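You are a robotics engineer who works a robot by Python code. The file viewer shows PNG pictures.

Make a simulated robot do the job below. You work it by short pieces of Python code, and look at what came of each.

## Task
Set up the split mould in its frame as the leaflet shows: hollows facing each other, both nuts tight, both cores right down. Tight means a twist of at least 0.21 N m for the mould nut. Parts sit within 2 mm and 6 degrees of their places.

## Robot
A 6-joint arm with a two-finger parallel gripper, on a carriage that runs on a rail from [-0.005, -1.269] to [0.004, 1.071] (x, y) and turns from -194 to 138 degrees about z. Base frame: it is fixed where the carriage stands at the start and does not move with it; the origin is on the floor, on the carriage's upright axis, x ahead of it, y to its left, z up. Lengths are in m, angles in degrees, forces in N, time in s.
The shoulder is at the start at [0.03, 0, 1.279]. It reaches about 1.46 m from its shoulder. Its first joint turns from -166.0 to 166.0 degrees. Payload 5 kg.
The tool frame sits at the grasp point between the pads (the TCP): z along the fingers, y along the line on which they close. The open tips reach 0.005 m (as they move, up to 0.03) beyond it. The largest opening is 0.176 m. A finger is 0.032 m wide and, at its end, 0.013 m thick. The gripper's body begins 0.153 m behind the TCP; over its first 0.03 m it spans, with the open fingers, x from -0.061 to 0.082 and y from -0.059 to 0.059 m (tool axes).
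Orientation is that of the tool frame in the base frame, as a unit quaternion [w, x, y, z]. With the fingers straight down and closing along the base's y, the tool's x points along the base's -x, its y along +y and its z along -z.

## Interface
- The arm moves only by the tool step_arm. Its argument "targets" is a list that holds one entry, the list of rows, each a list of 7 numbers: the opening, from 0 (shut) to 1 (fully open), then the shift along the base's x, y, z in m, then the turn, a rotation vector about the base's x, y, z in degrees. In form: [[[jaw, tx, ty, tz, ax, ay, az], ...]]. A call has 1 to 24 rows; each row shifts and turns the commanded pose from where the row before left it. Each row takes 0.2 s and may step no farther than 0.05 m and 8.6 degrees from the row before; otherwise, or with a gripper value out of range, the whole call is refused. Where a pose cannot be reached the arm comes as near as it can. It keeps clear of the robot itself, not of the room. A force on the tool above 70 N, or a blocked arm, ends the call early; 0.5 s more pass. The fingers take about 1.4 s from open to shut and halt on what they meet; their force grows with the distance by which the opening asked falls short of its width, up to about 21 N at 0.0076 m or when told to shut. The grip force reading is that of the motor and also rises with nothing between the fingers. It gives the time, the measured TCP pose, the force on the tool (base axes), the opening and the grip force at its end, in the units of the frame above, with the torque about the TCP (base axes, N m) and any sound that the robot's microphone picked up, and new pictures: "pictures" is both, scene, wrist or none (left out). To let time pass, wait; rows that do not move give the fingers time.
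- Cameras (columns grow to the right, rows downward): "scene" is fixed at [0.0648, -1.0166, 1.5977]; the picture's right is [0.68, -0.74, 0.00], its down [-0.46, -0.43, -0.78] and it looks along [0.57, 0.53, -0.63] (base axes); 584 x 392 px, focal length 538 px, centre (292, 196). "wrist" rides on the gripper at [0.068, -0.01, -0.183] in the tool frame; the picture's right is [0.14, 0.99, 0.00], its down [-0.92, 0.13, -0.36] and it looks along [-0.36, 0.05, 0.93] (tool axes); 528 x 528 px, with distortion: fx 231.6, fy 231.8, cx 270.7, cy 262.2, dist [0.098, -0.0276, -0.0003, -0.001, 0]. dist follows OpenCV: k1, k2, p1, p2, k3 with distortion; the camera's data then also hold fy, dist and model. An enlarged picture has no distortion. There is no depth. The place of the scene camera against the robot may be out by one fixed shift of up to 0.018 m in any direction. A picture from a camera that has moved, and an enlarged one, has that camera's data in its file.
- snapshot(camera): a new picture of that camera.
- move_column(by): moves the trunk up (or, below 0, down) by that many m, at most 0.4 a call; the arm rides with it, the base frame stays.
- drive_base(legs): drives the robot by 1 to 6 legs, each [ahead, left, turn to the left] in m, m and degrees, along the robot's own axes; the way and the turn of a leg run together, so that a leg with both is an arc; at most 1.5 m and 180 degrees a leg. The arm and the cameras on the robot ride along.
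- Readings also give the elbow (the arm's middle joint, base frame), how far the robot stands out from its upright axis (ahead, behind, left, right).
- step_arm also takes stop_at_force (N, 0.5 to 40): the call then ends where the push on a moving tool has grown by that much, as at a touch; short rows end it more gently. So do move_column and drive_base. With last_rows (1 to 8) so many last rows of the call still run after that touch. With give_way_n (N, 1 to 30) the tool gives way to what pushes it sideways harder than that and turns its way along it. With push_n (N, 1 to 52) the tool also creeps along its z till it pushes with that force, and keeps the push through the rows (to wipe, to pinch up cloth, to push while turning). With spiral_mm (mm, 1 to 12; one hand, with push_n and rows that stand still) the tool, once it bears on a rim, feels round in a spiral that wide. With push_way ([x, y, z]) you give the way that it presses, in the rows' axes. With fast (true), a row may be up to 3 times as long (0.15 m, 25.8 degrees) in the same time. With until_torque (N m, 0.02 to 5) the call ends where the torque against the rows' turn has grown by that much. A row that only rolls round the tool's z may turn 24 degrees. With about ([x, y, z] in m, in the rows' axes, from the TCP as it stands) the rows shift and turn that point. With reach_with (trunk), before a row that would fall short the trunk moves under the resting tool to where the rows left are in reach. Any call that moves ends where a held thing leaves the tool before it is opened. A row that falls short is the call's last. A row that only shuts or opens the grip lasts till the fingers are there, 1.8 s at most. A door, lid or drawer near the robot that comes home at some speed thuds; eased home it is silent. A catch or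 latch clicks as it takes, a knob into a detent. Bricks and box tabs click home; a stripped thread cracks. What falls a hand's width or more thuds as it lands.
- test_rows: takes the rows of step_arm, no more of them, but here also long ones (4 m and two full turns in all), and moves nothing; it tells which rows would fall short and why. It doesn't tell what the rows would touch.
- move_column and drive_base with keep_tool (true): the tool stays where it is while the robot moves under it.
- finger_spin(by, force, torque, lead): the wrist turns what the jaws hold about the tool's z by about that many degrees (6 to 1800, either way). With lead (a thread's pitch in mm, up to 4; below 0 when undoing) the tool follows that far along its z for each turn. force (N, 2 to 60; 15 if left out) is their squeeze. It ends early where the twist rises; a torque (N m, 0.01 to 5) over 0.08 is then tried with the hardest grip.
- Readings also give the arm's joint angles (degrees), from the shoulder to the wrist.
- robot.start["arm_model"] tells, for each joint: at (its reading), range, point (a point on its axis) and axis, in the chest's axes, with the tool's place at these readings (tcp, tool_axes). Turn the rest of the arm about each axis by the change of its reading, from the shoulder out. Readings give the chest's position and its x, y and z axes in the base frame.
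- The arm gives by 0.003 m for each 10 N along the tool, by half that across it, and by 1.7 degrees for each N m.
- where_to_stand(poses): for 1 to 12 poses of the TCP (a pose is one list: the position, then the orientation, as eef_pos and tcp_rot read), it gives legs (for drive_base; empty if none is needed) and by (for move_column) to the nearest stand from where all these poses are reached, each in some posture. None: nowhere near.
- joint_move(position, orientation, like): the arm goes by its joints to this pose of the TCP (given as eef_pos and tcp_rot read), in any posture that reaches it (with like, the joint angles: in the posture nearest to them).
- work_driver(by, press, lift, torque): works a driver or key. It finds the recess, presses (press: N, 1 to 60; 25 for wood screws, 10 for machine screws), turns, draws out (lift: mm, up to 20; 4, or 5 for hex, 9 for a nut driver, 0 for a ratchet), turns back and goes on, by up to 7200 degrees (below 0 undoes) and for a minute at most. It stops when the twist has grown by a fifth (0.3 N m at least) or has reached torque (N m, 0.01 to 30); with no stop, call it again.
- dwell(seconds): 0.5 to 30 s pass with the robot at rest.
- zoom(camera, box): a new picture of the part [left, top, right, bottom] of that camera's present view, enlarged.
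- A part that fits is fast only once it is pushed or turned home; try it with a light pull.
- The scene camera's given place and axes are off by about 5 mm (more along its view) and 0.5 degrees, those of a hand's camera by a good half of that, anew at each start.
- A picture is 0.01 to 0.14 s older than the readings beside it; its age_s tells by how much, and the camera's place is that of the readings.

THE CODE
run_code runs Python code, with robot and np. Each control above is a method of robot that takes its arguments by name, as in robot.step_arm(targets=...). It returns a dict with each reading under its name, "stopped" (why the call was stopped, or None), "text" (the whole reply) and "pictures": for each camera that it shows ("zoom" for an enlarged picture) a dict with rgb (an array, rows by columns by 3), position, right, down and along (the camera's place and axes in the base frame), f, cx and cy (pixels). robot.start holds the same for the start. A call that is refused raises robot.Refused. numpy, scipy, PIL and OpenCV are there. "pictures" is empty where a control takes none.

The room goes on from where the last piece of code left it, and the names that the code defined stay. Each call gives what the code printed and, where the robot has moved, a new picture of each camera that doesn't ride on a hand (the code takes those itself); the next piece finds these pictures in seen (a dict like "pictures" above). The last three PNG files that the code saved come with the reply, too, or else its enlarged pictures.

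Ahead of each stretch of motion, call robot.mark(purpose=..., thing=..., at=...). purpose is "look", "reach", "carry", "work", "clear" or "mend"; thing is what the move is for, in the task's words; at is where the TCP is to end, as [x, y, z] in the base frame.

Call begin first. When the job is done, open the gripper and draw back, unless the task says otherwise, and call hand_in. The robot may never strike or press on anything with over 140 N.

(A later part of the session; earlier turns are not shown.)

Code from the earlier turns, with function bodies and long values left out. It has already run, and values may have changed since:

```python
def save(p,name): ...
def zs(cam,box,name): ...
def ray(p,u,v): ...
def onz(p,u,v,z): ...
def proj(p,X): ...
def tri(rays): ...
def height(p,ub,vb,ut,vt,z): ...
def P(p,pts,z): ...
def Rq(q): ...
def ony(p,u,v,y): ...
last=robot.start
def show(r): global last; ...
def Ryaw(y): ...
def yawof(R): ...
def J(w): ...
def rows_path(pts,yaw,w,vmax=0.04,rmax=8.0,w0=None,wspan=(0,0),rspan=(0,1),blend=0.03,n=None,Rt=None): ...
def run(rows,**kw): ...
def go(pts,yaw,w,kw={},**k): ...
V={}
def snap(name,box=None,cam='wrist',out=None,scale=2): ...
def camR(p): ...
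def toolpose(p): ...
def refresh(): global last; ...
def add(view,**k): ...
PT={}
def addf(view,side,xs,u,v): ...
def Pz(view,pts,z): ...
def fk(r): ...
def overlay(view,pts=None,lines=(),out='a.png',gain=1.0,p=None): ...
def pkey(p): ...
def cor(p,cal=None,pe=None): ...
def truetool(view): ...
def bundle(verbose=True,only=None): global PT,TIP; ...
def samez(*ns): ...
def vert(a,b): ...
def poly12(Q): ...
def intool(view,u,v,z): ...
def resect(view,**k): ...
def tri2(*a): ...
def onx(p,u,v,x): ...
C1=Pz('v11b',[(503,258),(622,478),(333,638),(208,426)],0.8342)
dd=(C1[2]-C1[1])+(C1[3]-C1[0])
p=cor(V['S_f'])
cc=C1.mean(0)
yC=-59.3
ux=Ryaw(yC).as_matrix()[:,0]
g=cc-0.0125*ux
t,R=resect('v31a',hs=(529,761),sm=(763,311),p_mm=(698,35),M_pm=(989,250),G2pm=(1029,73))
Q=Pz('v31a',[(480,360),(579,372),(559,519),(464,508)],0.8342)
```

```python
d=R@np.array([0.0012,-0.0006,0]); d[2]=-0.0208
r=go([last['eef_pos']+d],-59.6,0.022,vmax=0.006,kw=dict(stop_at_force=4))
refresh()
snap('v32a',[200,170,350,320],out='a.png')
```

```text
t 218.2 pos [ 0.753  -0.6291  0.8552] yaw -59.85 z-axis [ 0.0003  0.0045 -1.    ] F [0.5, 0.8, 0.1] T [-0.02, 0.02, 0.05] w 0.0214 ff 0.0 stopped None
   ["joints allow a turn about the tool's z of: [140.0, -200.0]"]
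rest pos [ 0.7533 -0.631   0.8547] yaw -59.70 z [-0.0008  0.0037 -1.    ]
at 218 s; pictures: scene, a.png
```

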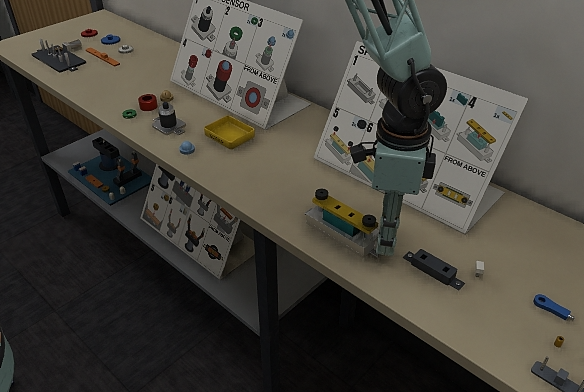

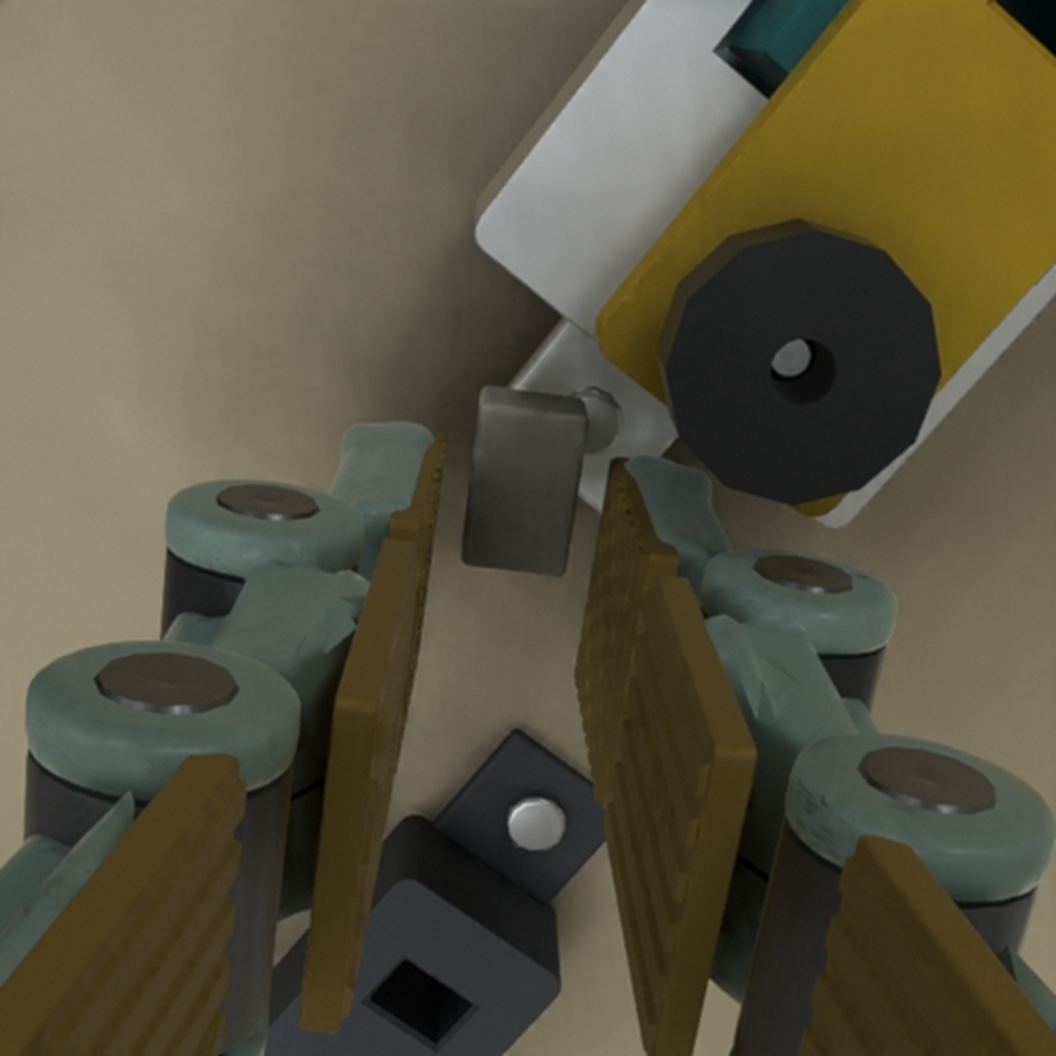

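```python
print(np.mean([intool('v32a',u,v,0.0208) for u,v in [(478,403),(587,416),(566,577),(460,564)]],0))
r=run([[0,0,0,0,0,0,0]])
refresh()
snap('v33a',[230,200,318,288]); overlay('v33a',gain=1.5)
snap('v33s',[352,228,412,268],cam='scene'); overlay('v33s',gain=1.5,out='b.png')
```

```text
[ 0.0113 -0.0003  0.0208]
t 218.7 pos [ 0.7517 -0.629   0.8558] yaw -59.84 z-axis [ 0.0052 -0.003  -1.    ] F [0.7, -0.2, -0.5] T [0.01, -0.01, -0.01] w 0.014 ff 20.4 stopped None
   ['mean force: [-0.01, -0.29, -0.1]', "joints allow a turn about the tool's z of: [140.0, -200.0]"]
rest pos [ 0.7525 -0.6305  0.8566] yaw -59.64 z [ 0.0047 -0.0033 -1.    ]
at 219 s; pictures: scene, a.png, b.png
```

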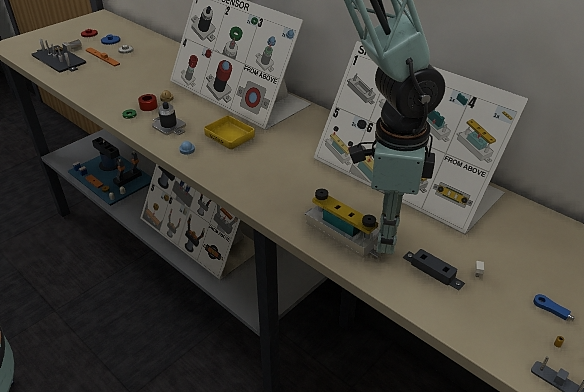

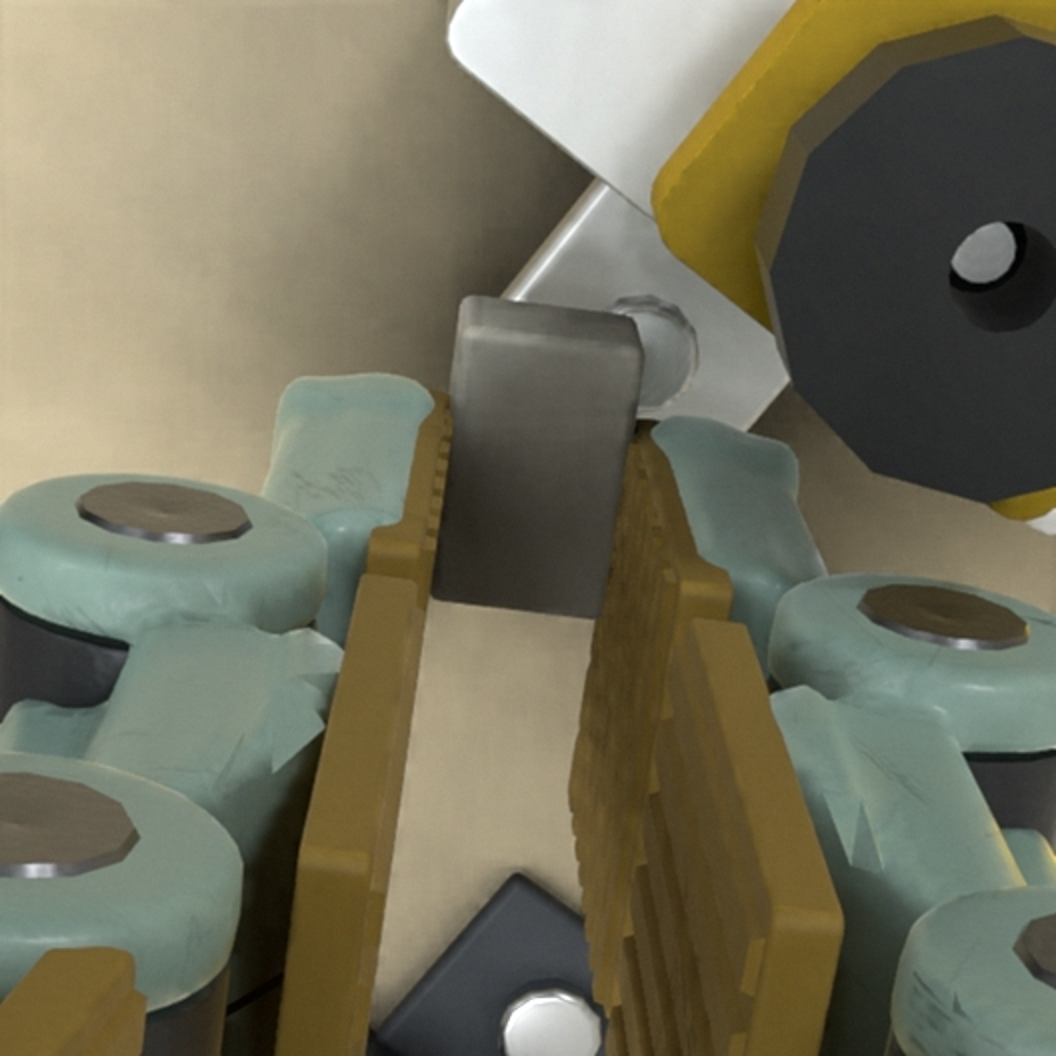

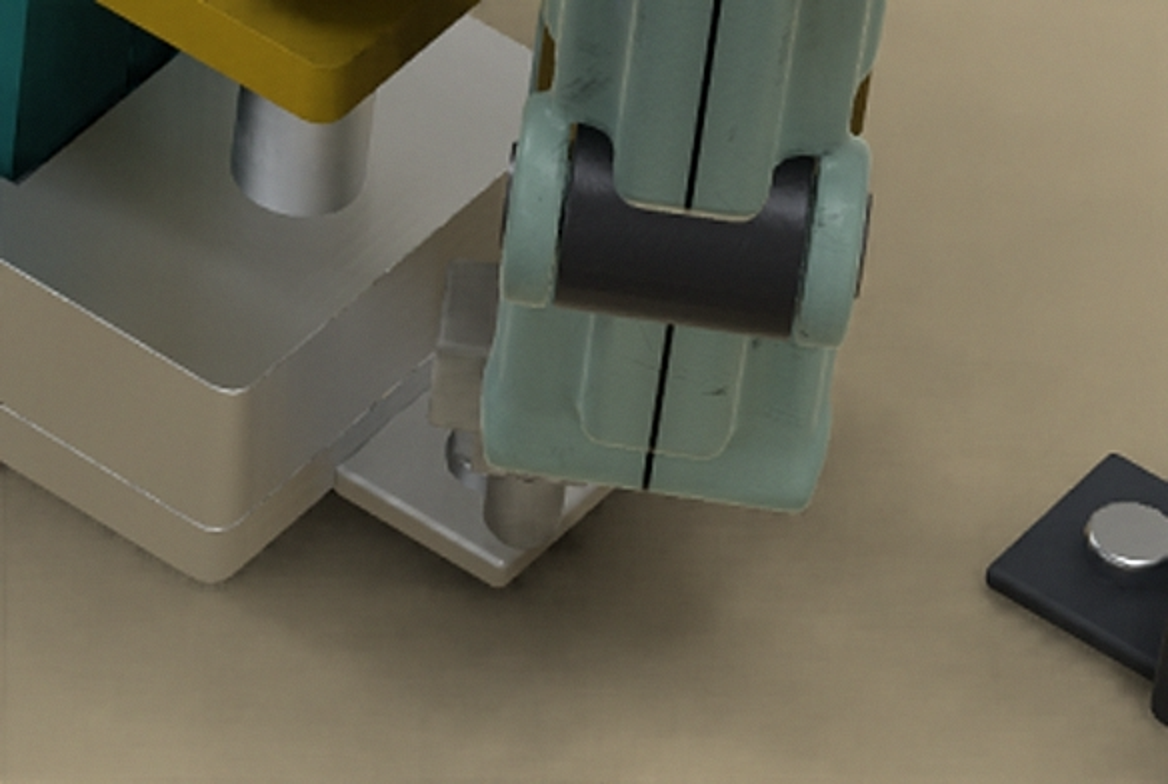

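```python
G1=np.mean([PT['G1'+s] for s in ('mm','mp','pp','pm')],0); G2=np.mean([PT['G2'+s] for s in ('mm','mp','pp','pm')],0); print(G1,G2)
ct=np.mean([intool('v33a',u,v,0.0214) for u,v in [(456,326),(645,349),(610,621),(424,598)]],0); print(ct)
tg=G1-Ryaw(-0.1).as_matrix()@np.r_[ct[:2],0]
robot.mark(purpose='carry',thing='first core',at=[tg[0],tg[1],0.893])
r=go([[0.7535,-0.632,0.948],[tg[0],tg[1]-0.001,0.948],[tg[0],tg[1]-0.001,0.9165]],-0.1,0,vmax=0.025,blend=0.02,rspan=(0.33,0.88))
refresh()
snap('v34a',[180,160,360,340],out='a.png')
snap('v34s',[308,180,378,230],cam='scene'); overlay('v34s',gain=1.5,out='b.png')
snap('v34b',[230,200,318,288]); overlay('v34b',gain=1.5,out='c.png')
```

```text
[ 0.7537 -0.5047  0.8607] [ 0.7536 -0.5405  0.8607]
[ 0.0117 -0.0001  0.0214]
t 222.4 pos [ 0.7641 -0.5045  0.9148] yaw -0.46 z-axis [-0.008  0.    -1.   ] F [-0.9, 0.9, -0.9] T [-0.02, -0.02, 0.02] w 0.014 ff 20.5 stopped None
   ["joints allow a turn about the tool's z of: [190.0, -150.0]"]
rest pos [ 0.7644 -0.5045  0.9148] yaw -0.33 z [-0.0073 -0.001  -1.    ]
at 222 s; pictures: scene, a.png, b.png, c.png
```

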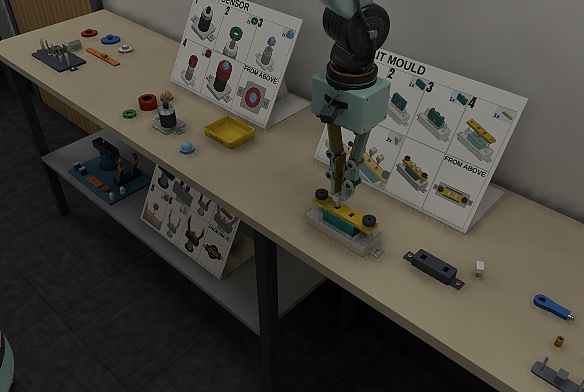

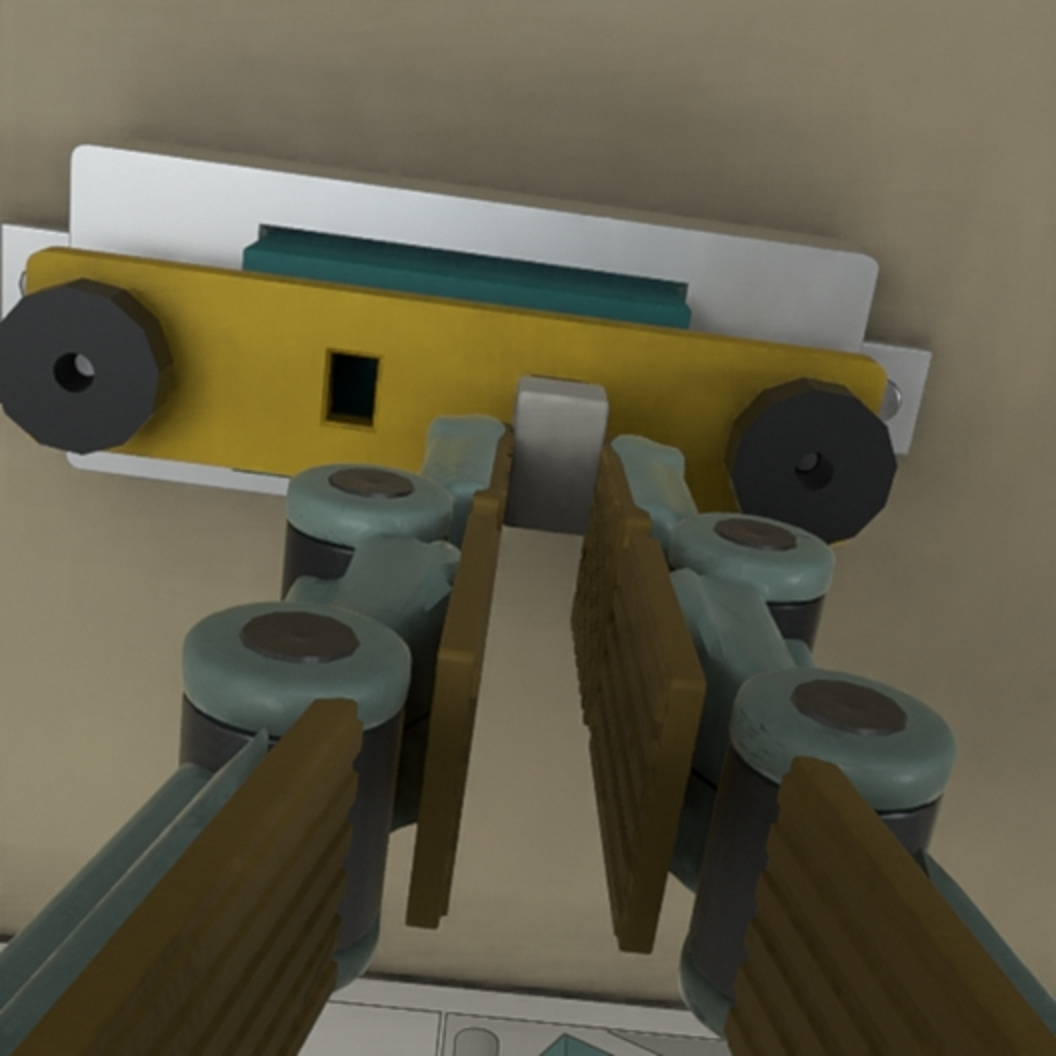

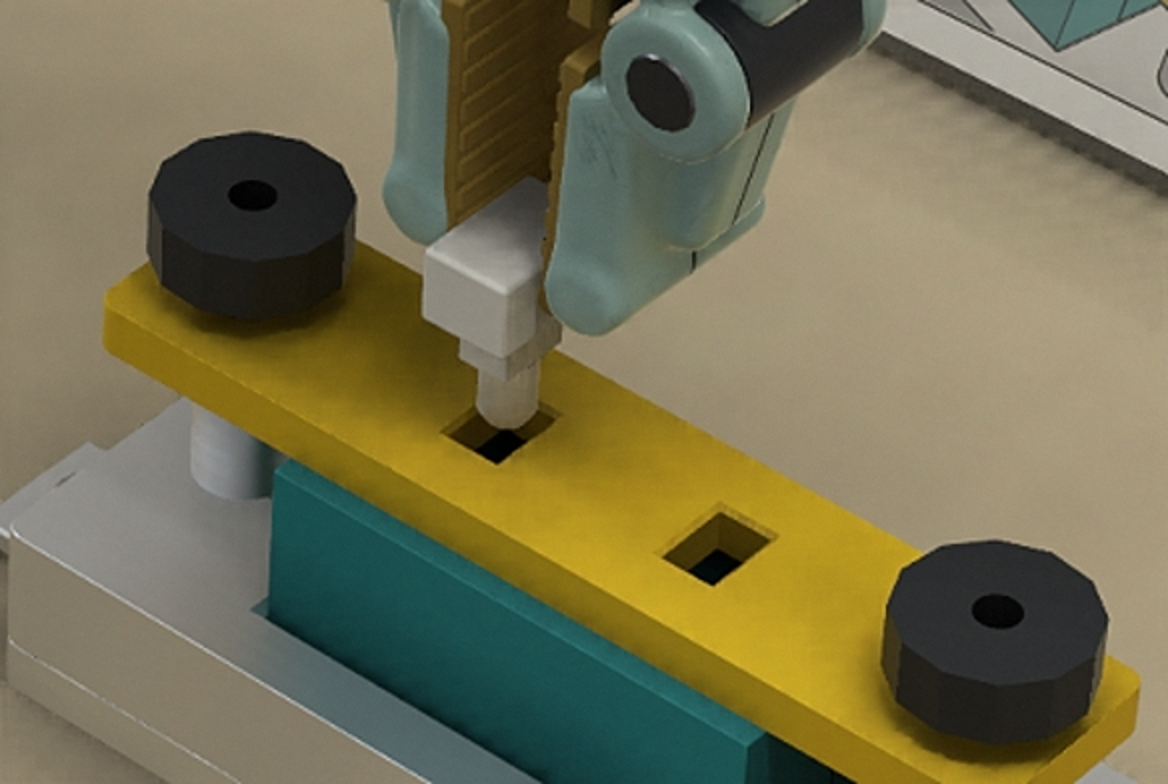

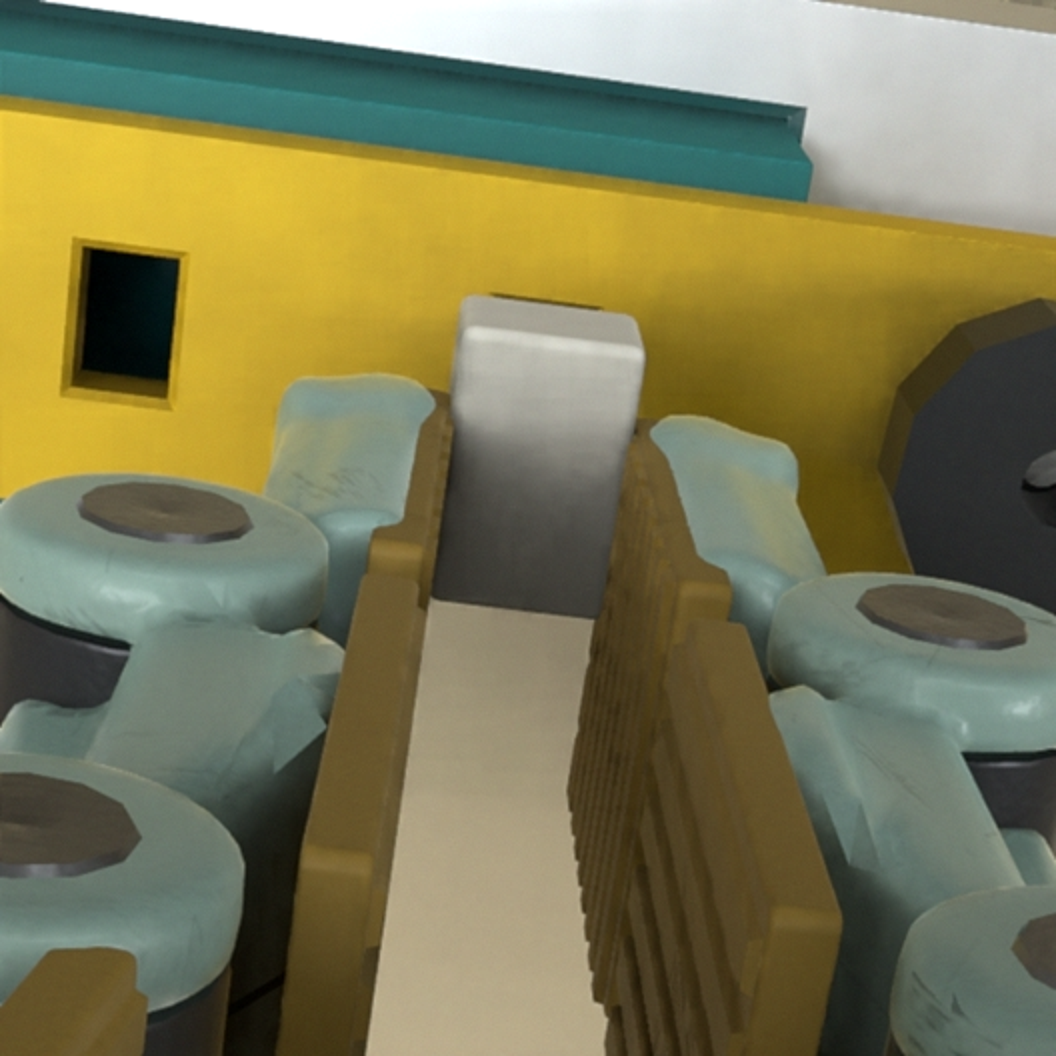

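```python
t,R=resect('v34b',p_mp=(807,107),M_mp=(813,163),G2mm=(73,237),G2mp=(189,252),G2pp=(172,409),G2pm=(60,397),G1mm=(491,292),G1mp=(604,307))
print(t,R[:,2])
Xs=[tri2(('v34b',*a_),('v34s',*b_)) for a_,b_ in [((458,327),(505,293)),((644,350),(424,250)),((464,297),(501,358)),((634,317),(421,316))]]
for x in Xs: print(x)
zt_=np.mean([Xs[0][0][2],Xs[1][0][2]]); Q=Pz('v34b',[(456,326),(645,349),(610,621),(424,598)],zt_); c=Q.mean(0); print(c,'shank end',c+R[:,2]*0.018,'to go',G1-(c+R[:,2]*0.018))
print('pin tip',proj(cor(V['v34s']),c+R[:,2]*0.030)*2)
```

```text
resect [ 0.0011 -0.0007 -0.0005  0.0007 -0.      0.    ] max res 4.216084956200822
[ 0.7655 -0.5052  0.9143] [-0.0072 -0.0004 -1.    ]
(array([ 0.7424, -0.5123,  0.8945]), [np.float64(0.00036548129195095166), np.float64(0.0003654812919507419)])
(array([ 0.7426, -0.4984,  0.8939]), [np.float64(0.0001668423884720813), np.float64(0.0001668423884721966)])
(array([ 0.7425, -0.512 ,  0.8833]), [np.float64(0.00020149694941403384), np.float64(0.00020149694941404373)])
(array([ 0.7425, -0.4986,  0.883 ]), [np.float64(0.00016461216262284725), np.float64(0.00016461216262270503)])
[ 0.7533 -0.5054  0.8942] shank end [ 0.7532 -0.5054  0.8762] to go [ 0.0005  0.0006 -0.0155]
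pin tip [[506.3763 409.5124]]
at 222 s; pictures: none, as the robot has not moved
```

```python
e=Pz('v34b',[(491,292),(604,307)],0.8607).mean(0); print(e)
dy=float(np.clip(e[1]-c[1],-0.001,0.001))
rows=[[0,0.0003,dy,-0.001,0,-0.25,0.15]]+[[0,0,0,-0.002,0,0,0]]*9+[[0,0,0,-0.0015,0,0,0]]*5
r=run(rows,stop_at_force=6)
refresh()
snap('v35s',[308,180,378,230],cam='scene'); overlay('v35s',gain=1.5,out='a.png')
snap('v35b',[230,200,318,288]); overlay('v35b',gain=1.3,out='b.png')
```

```text
[ 0.7467 -0.5045  0.8607]
t 225.8 pos [ 0.7645 -0.5044  0.8949] yaw 0.11 z-axis [ 0.004  0.002 -1.   ] F [-0.8, -0.4, -0.3] T [-0.02, 0.01, 0.0] w 0.014 ff 20.7 stopped stopped in row 15: the force on the tool changed by as much as was asked; the commanded pose now lies on the row's line, as far along as the tool got
   ["joints allow a turn about the tool's z of: [190.0, -150.0]", "stopped in row 15: the force on the tool changed by as much as was asked; the commanded pose now lies on the row's line, as far along as the tool got"]
rest pos [ 0.7643 -0.5039  0.8948] yaw 0.14 z [ 0.0054 -0.002  -1.    ]
at 226 s; pictures: scene, a.png, b.png
```

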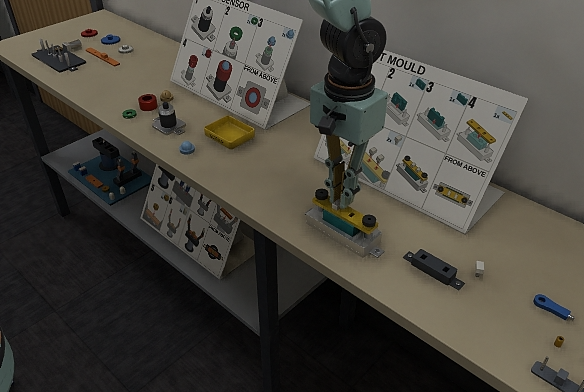

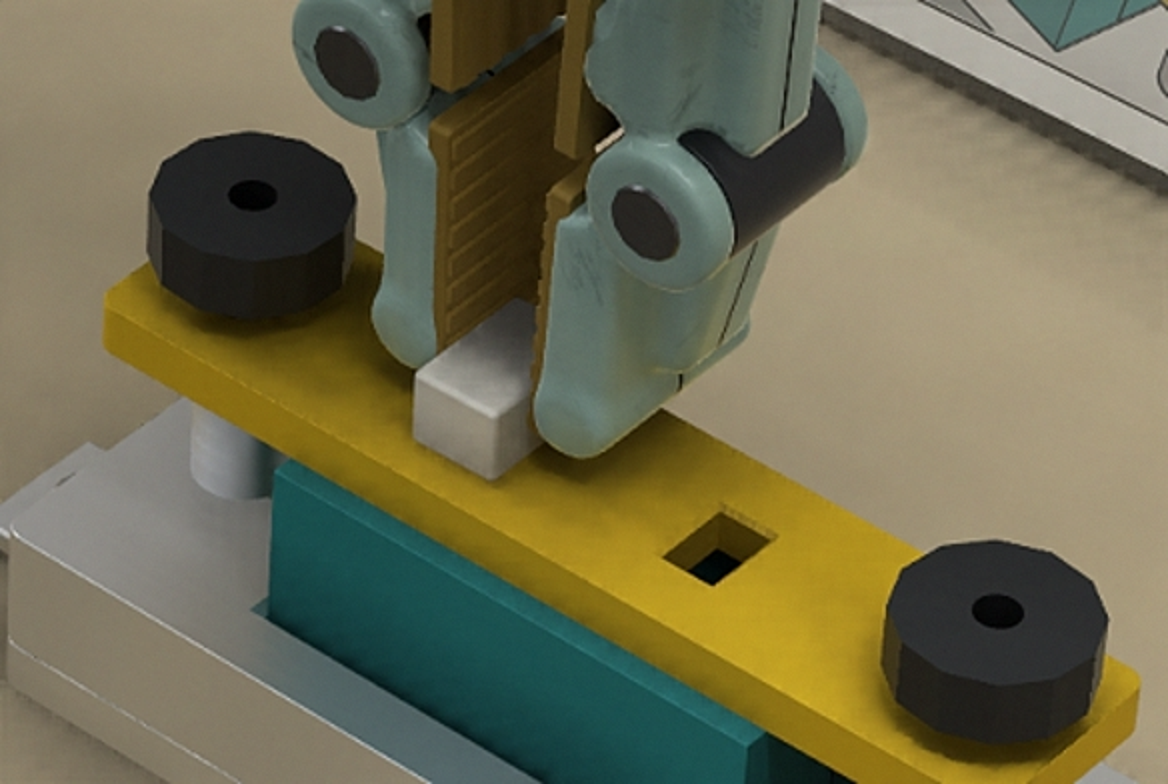

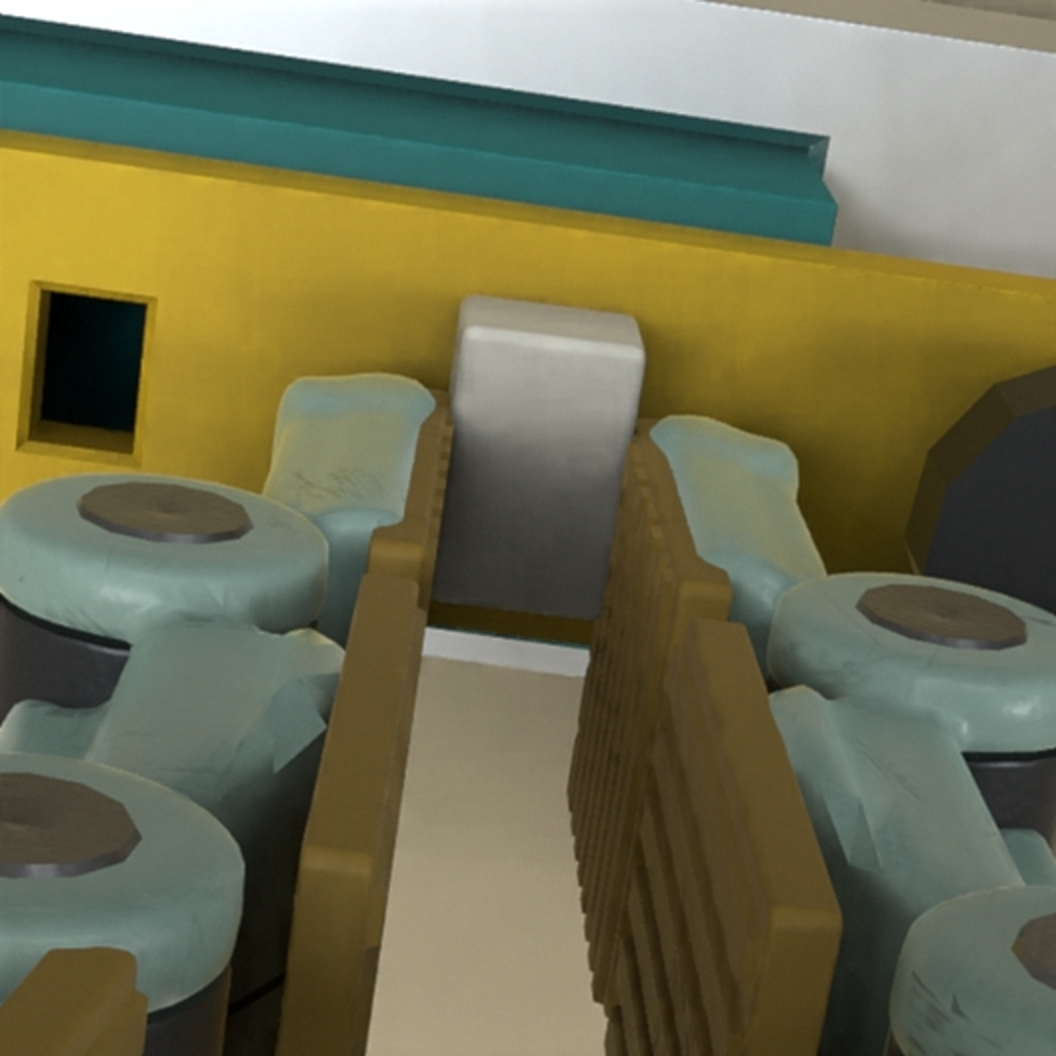

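```python
t,R=resect('v35b',p_mp=(830,136),M_mp=(838,207),G2mm=(32,280),G2mp=(158,297),G2pp=(139,465),G2pm=(17,451))
Xs=[tri2(('v35b',*a_),('v35s',*b_)) for a_,b_ in [((458,327),(496,416)),((644,350),(415,373)),((464,297),(493,481)),((634,317),(413,438))]]
for x in Xs: print(x)
gap=np.mean([Xs[2][0][2],Xs[3][0][2]])-0.8607; print(gap)
robot.mark(purpose='work',thing='first core',at=[0.765,-0.5045,0.892])
s=float(np.clip(gap,0,0.004)+0.002)
r=run([[0,0,0,-s/2,0,0,0]]*2+[[0,0,0,0,0,0,0]]*2)
refresh()
snap('v36s',[308,180,378,230],cam='scene'); overlay('v36s',gain=1.5,out='a.png')
snap('v36b',[230,200,318,288]); overlay('v36b',gain=1.3,out='b.png')
```

```text
resect [ 0.0008 -0.0005 -0.0004  0.     -0.0003  0.0006] max res 3.150772030968909
(array([ 0.7426, -0.5118,  0.8734]), [np.float64(0.00021862751319566505), np.float64(0.00021862751319568524)])
(array([ 0.7426, -0.4979,  0.8727]), [np.float64(2.6636455985207133e-05), np.float64(2.663645598520381e-05)])
(array([ 0.743 , -0.5115,  0.8617]), [np.float64(5.9027198510419e-05), np.float64(5.902719851014112e-05)])
(array([ 0.7427, -0.4981,  0.8616]), [np.float64(1.881462476103628e-05), np.float64(1.881462476100296e-05)])
0.0009598504194334723
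t 226.7 pos [ 0.7646 -0.5044  0.8948] yaw 0.11 z-axis [ 0.002  0.002 -1.   ] F [-1.2, 0.0, 5.6] T [0.04, 0.05, 0.01] w 0.014 ff 20.9 stopped None
   ['mean force: [-0.2, -0.03, 5.32]', "joints allow a turn about the tool's z of: [190.0, -150.0]"]
rest pos [ 0.7643 -0.5039  0.8947] yaw 0.14 z [ 0.0047 -0.0014 -1.    ]
at 227 s; pictures: scene, a.png, b.png
```

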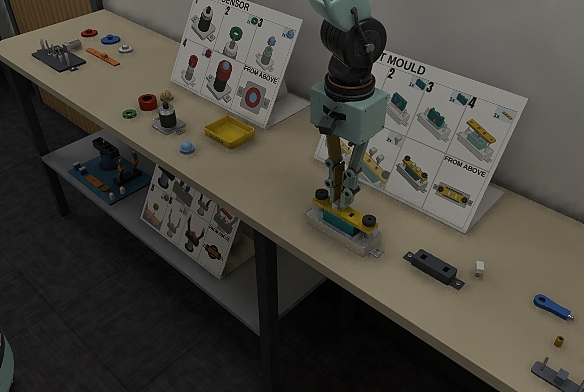

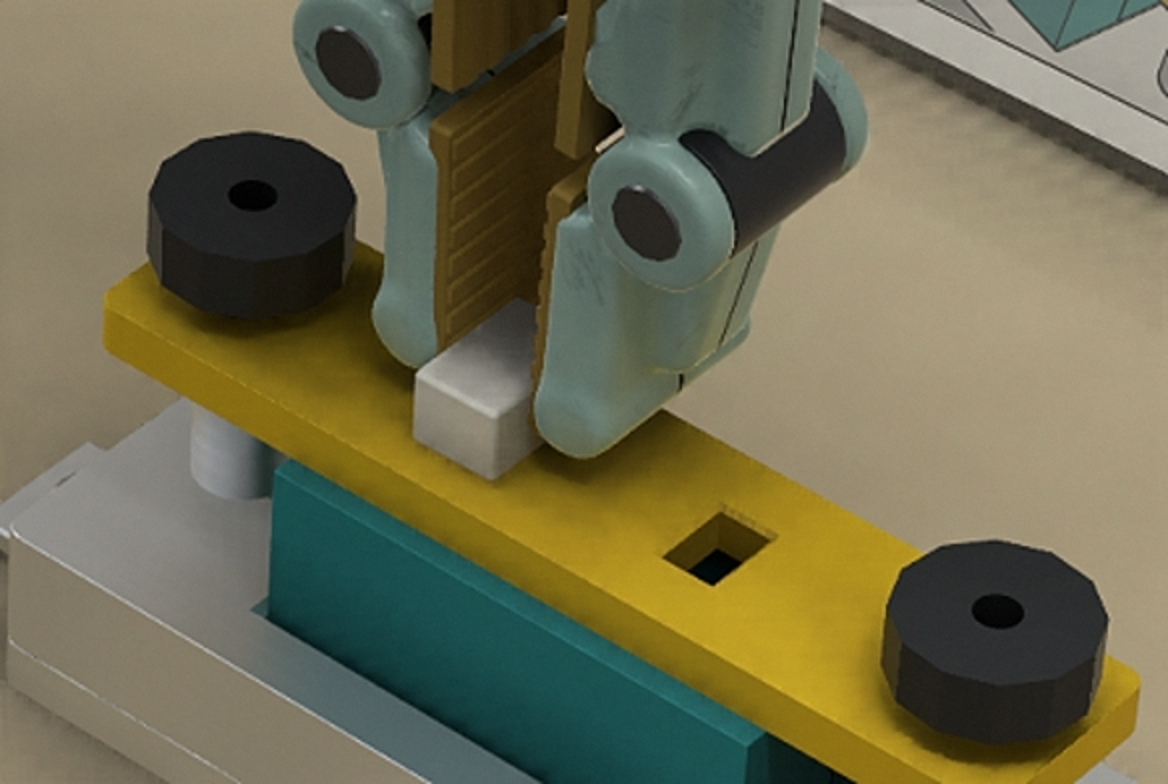

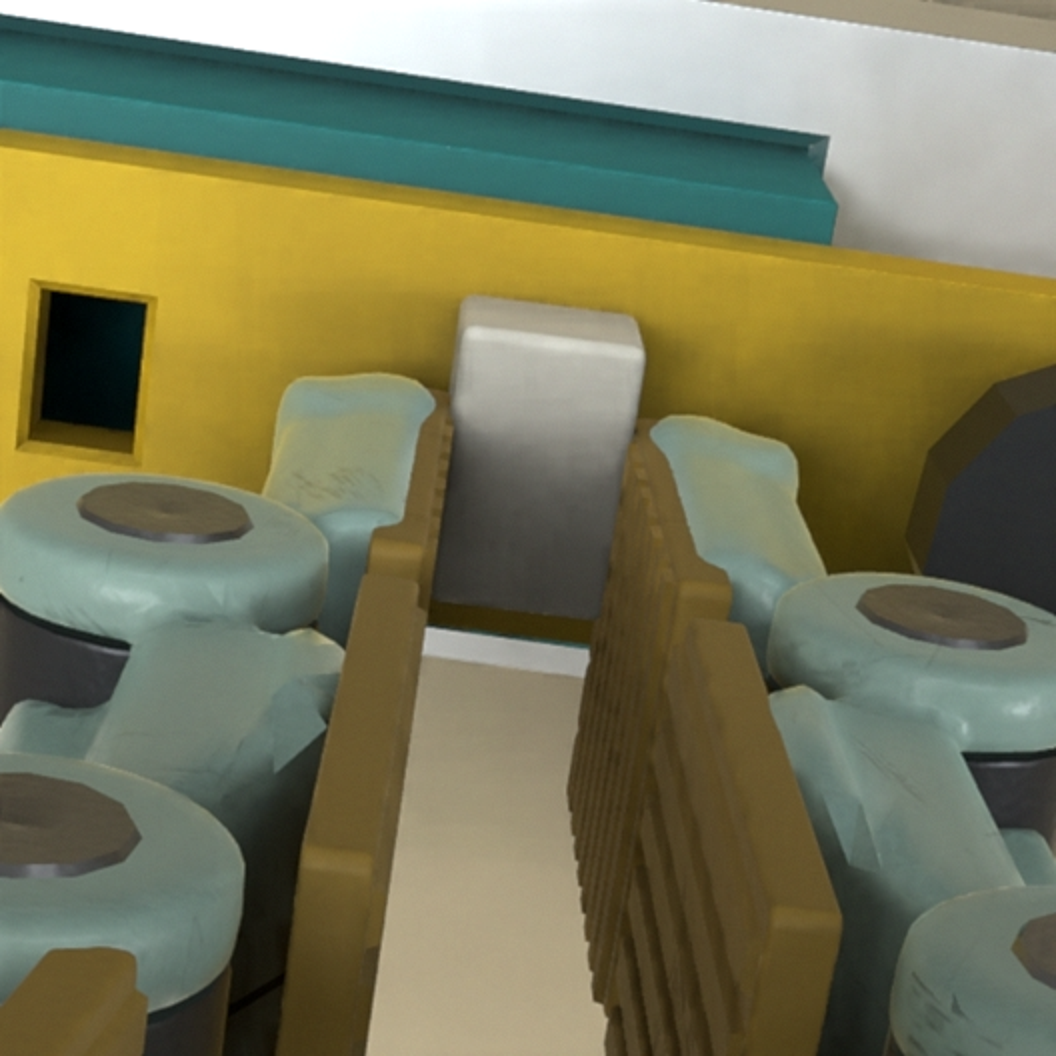

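```python
r=run([[0,0,0,-0.0017,0,0,0]]*2+[[0,0,0,0,0,0,0]]*2)
refresh()
snap('v37s',[308,180,378,230],cam='scene'); overlay('v37s',gain=1.5,out='a.png')
print(np.mean([PT['c2'+s] for s in 'abcd'],0)); dd=PT['c2c']-PT['c2b']+PT['c2d']-PT['c2a']; print(np.degrees(np.arctan2(dd[1],dd[0])))
print(Pz('S_n',[(838,128),(770,212)],0.8225),Pz('S_n',[(909,260)],0.802),PT['hs2'])
```

```text
t 227.6 pos [ 0.7647 -0.5045  0.8946] yaw 0.11 z-axis [ 0.002  0.    -1.   ] F [-2.3, 0.3, 14.7] T [0.08, 0.17, 0.0] w 0.014 ff 20.7 stopped None
   ['mean force: [-1.51, 0.35, 15.14]', "joints allow a turn about the tool's z of: [190.0, -150.0]"]
rest pos [ 0.7652 -0.5033  0.8946] yaw 0.17 z [ 0.0016 -0.0017 -1.    ]
[ 0.8333 -0.7934  0.8302]
28.37875617494709
[[ 0.8027 -0.7633  0.8225]
 [ 0.7723 -0.7648  0.8225]] [[ 0.7991 -0.7862  0.802 ]] [ 0.7876 -0.7765  0.8053]
at 228 s; pictures: scene, a.png
```

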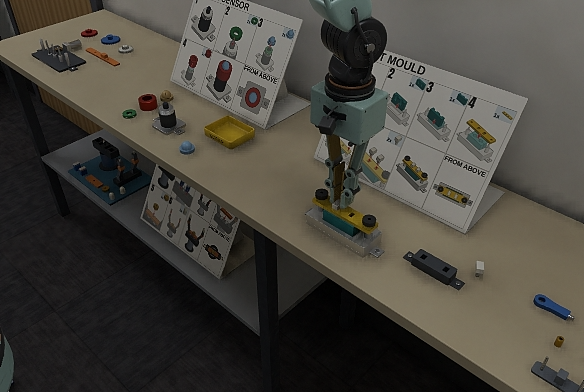

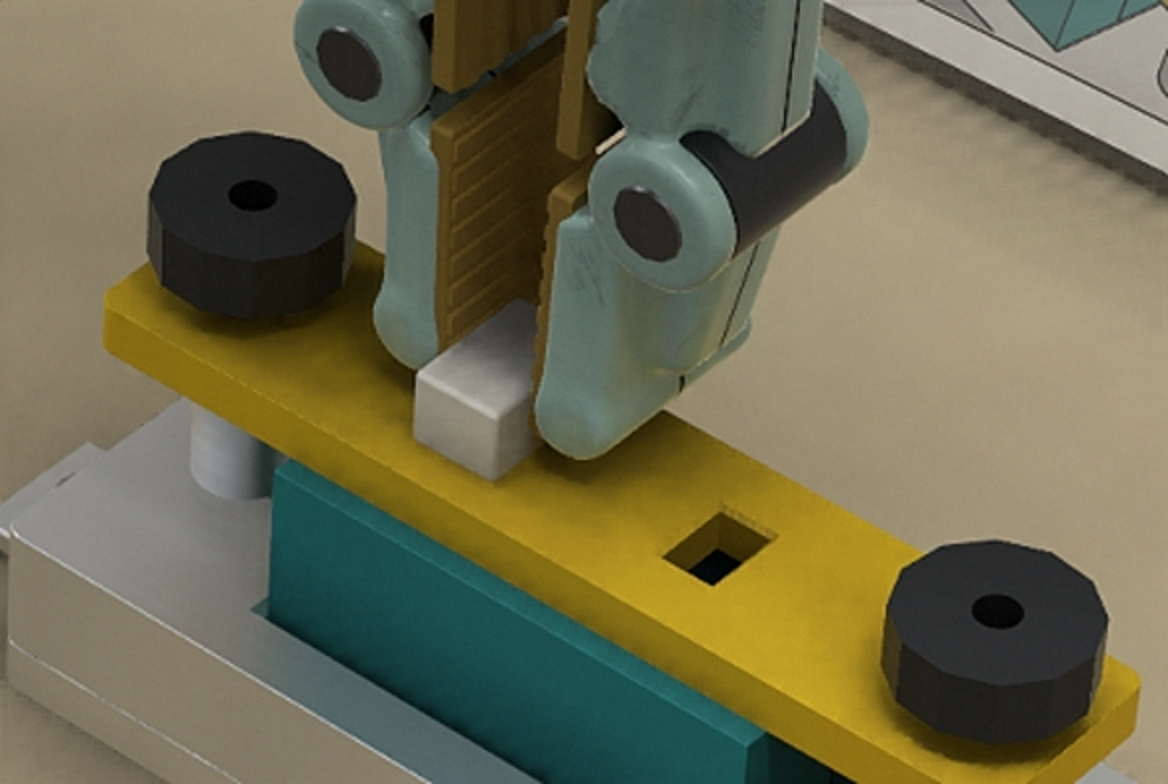

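```python
robot.mark(purpose='clear',thing='first core',at=[0.765,-0.5045,0.93])
run([[0,0,0,0.0045,0,0,0],[J(0.021),0,0,0,0,0,0]])
refresh()
cc=np.mean([PT['c2'+s] for s in 'abcd'],0); yC=28.4; g=cc-0.005*Ryaw(yC).as_matrix()[:,0]
robot.mark(purpose='reach',thing='second core',at=[g[0],g[1],0.852])
r=go([[0.765,-0.5045,0.935],[g[0],g[1],0.935],[g[0],g[1],0.876]],yC,0.028,w0=0.021,wspan=(0.1,1),rspan=(0.15,0.8),vmax=0.04,blend=0.02)
refresh()
snap('v38a',[200,170,350,320],out='a.png')
snap('v38s',[308,180,378,230],cam='scene'); overlay('v38s',gain=1.5,out='b.png')
```

```text
t 228.5 pos [ 0.7641 -0.5047  0.8924] yaw 0.11 z-axis [ 0.002  0.    -1.   ] F [-0.1, -0.3, -0.1] T [0.01, 0.02, -0.01] w 0.0211 ff 0.1 stopped None
   ["joints allow a turn about the tool's z of: [190.0, -150.0]"]
rest pos [ 0.765  -0.5043  0.8929] yaw 0.09 z [ 0.0041 -0.001  -1.    ]
t 231.4 pos [ 0.8367 -0.7904  0.8758] yaw 28.24 z-axis [-0.0015 -0.0024 -1.    ] F [0.1, -0.6, -0.1] T [0.0, 0.01, 0.02] w 0.0279 ff 0.1 stopped None
   ["joints allow a turn about the tool's z of: [230.0, -110.0]"]
rest pos [ 0.8373 -0.792   0.8756] yaw 28.43 z [-0.0018 -0.0034 -1.    ]
at 231 s; pictures: scene, a.png, b.png
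```

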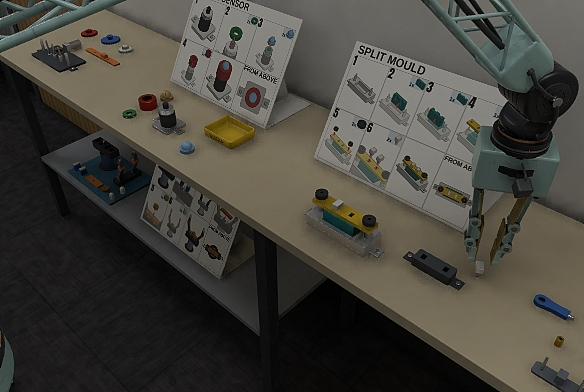

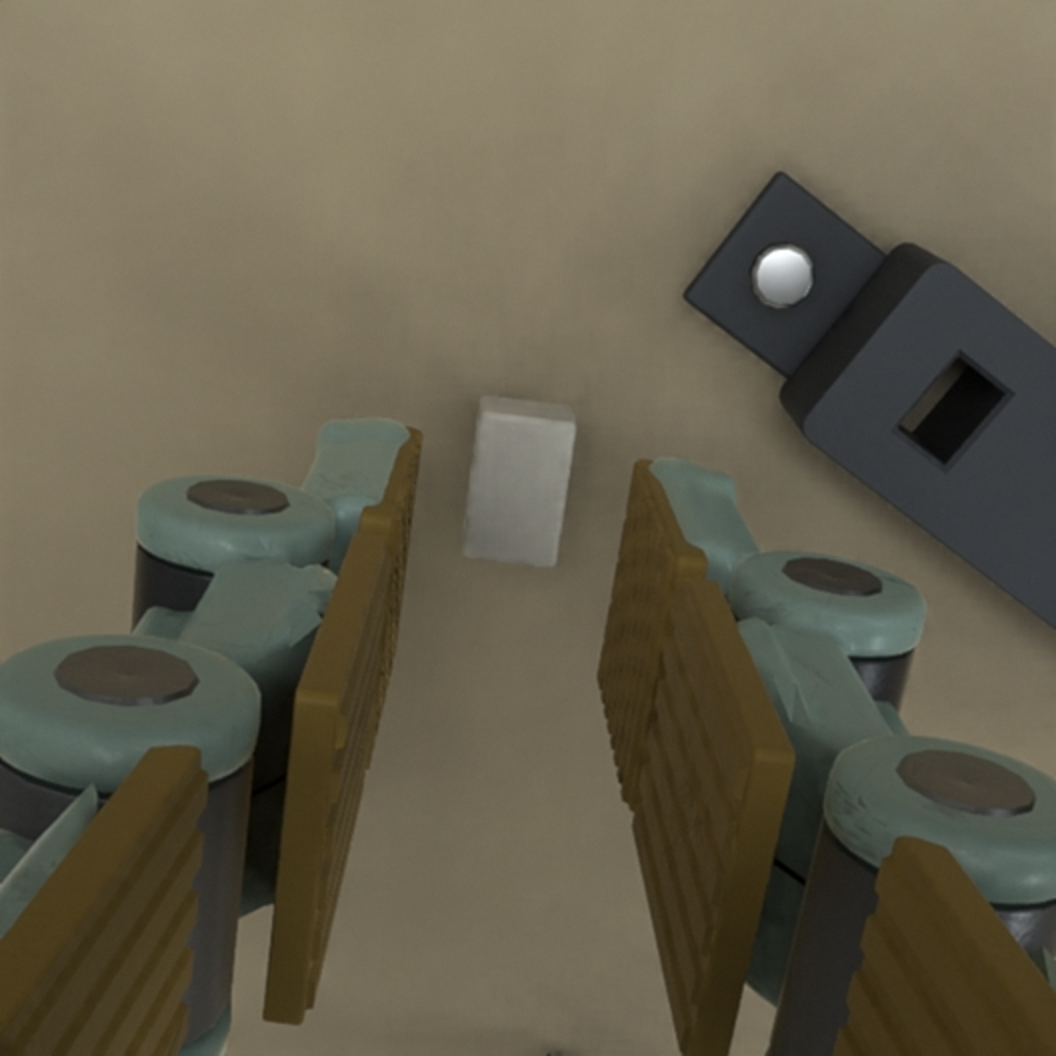

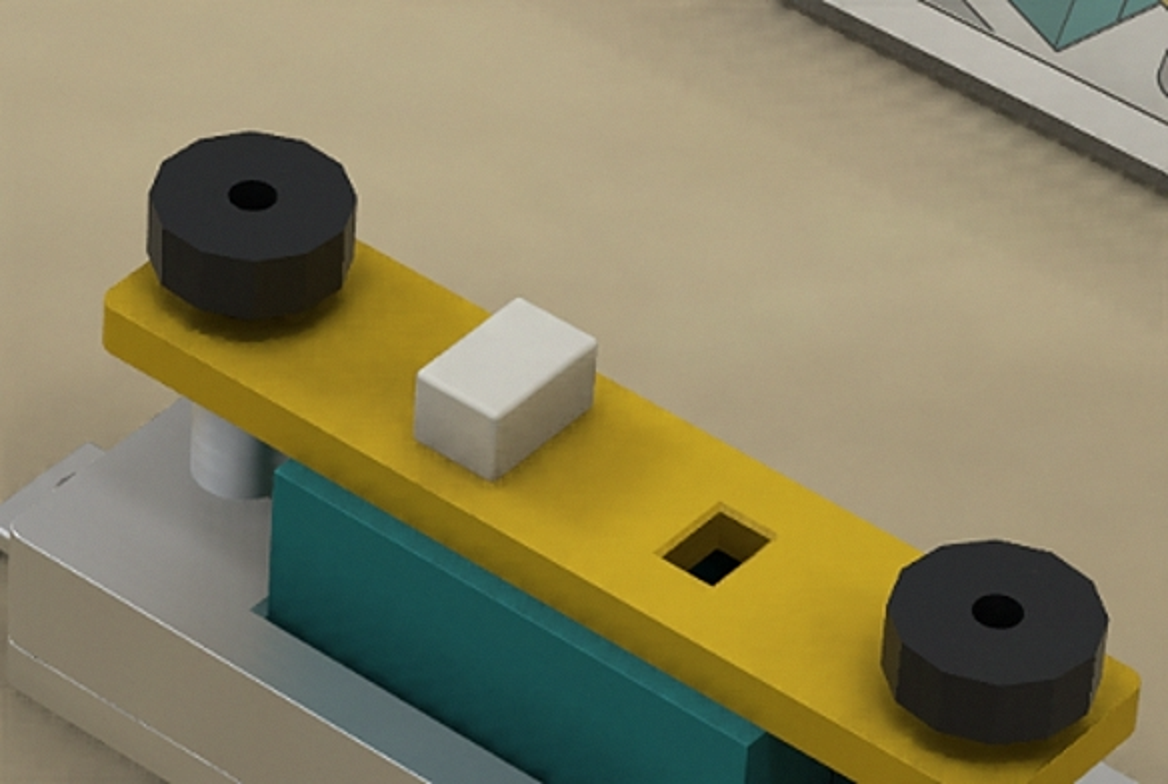

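```python
t,R=resect('v38a',hs2=(783,276),c2a=(478,412),c2b=(576,423),c2c=(556,568),c2d=(462,557))
Q=(Pz('v38a',[(478,412),(576,423),(556,568),(462,557)],0.8305)-t)@R; print(t,Q,Q.mean(0))
d=R@np.array([0,Q.mean(0)[1],0.024]); d[2]=0.852-t[2]; print(d)
assert np.abs(d[:2]).max()<0.003
r=go([last['eef_pos']+d],28.4,0.022,vmax=0.012)
r=run([[0,0,0,0,0,0,0]])
refresh()
snap('v39a',[230,200,318,288]); overlay('v39a',gain=1.4)
snap('v39s',[450,245,510,285],cam='scene'); overlay('v39s',gain=1.5,out='b.png')
```

```text
resect [ 0.0001  0.0006 -0.0002  0.0001 -0.     -0.0004] max res 2.3994653083451567
[ 0.8374 -0.7914  0.8754] [[ 0.0152 -0.0069  0.0449]
 [ 0.0156  0.0071  0.0449]
 [-0.0062  0.0075  0.0448]
 [-0.0064 -0.0064  0.0448]] [0.0045 0.0003 0.0449]
[-0.0002  0.0002 -0.0234]
t 232.4 pos [ 0.8364 -0.7912  0.8522] yaw 28.24 z-axis [-0.0034 -0.0029 -1.    ] F [0.1, -0.3, -0.8] T [0.02, 0.01, -0.05] w 0.0218 ff 0.1 stopped None
   ["joints allow a turn about the tool's z of: [230.0, -110.0]"]
t 232.9 pos [ 0.8367 -0.7907  0.8521] yaw 28.35 z-axis [-0.0005  0.0019 -1.    ] F [0.4, -0.4, -0.3] T [-0.04, 0.04, 0.01] w 0.014 ff 20.8 stopped None
   ['mean force: [-0.01, -0.08, -0.13]', "joints allow a turn about the tool's z of: [230.0, -110.0]"]
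rest pos [ 0.8371 -0.7908  0.8516] yaw 28.53 z [ 0.0001 -0.0013 -1.    ]
at 233 s; pictures: scene, a.png, b.png
```

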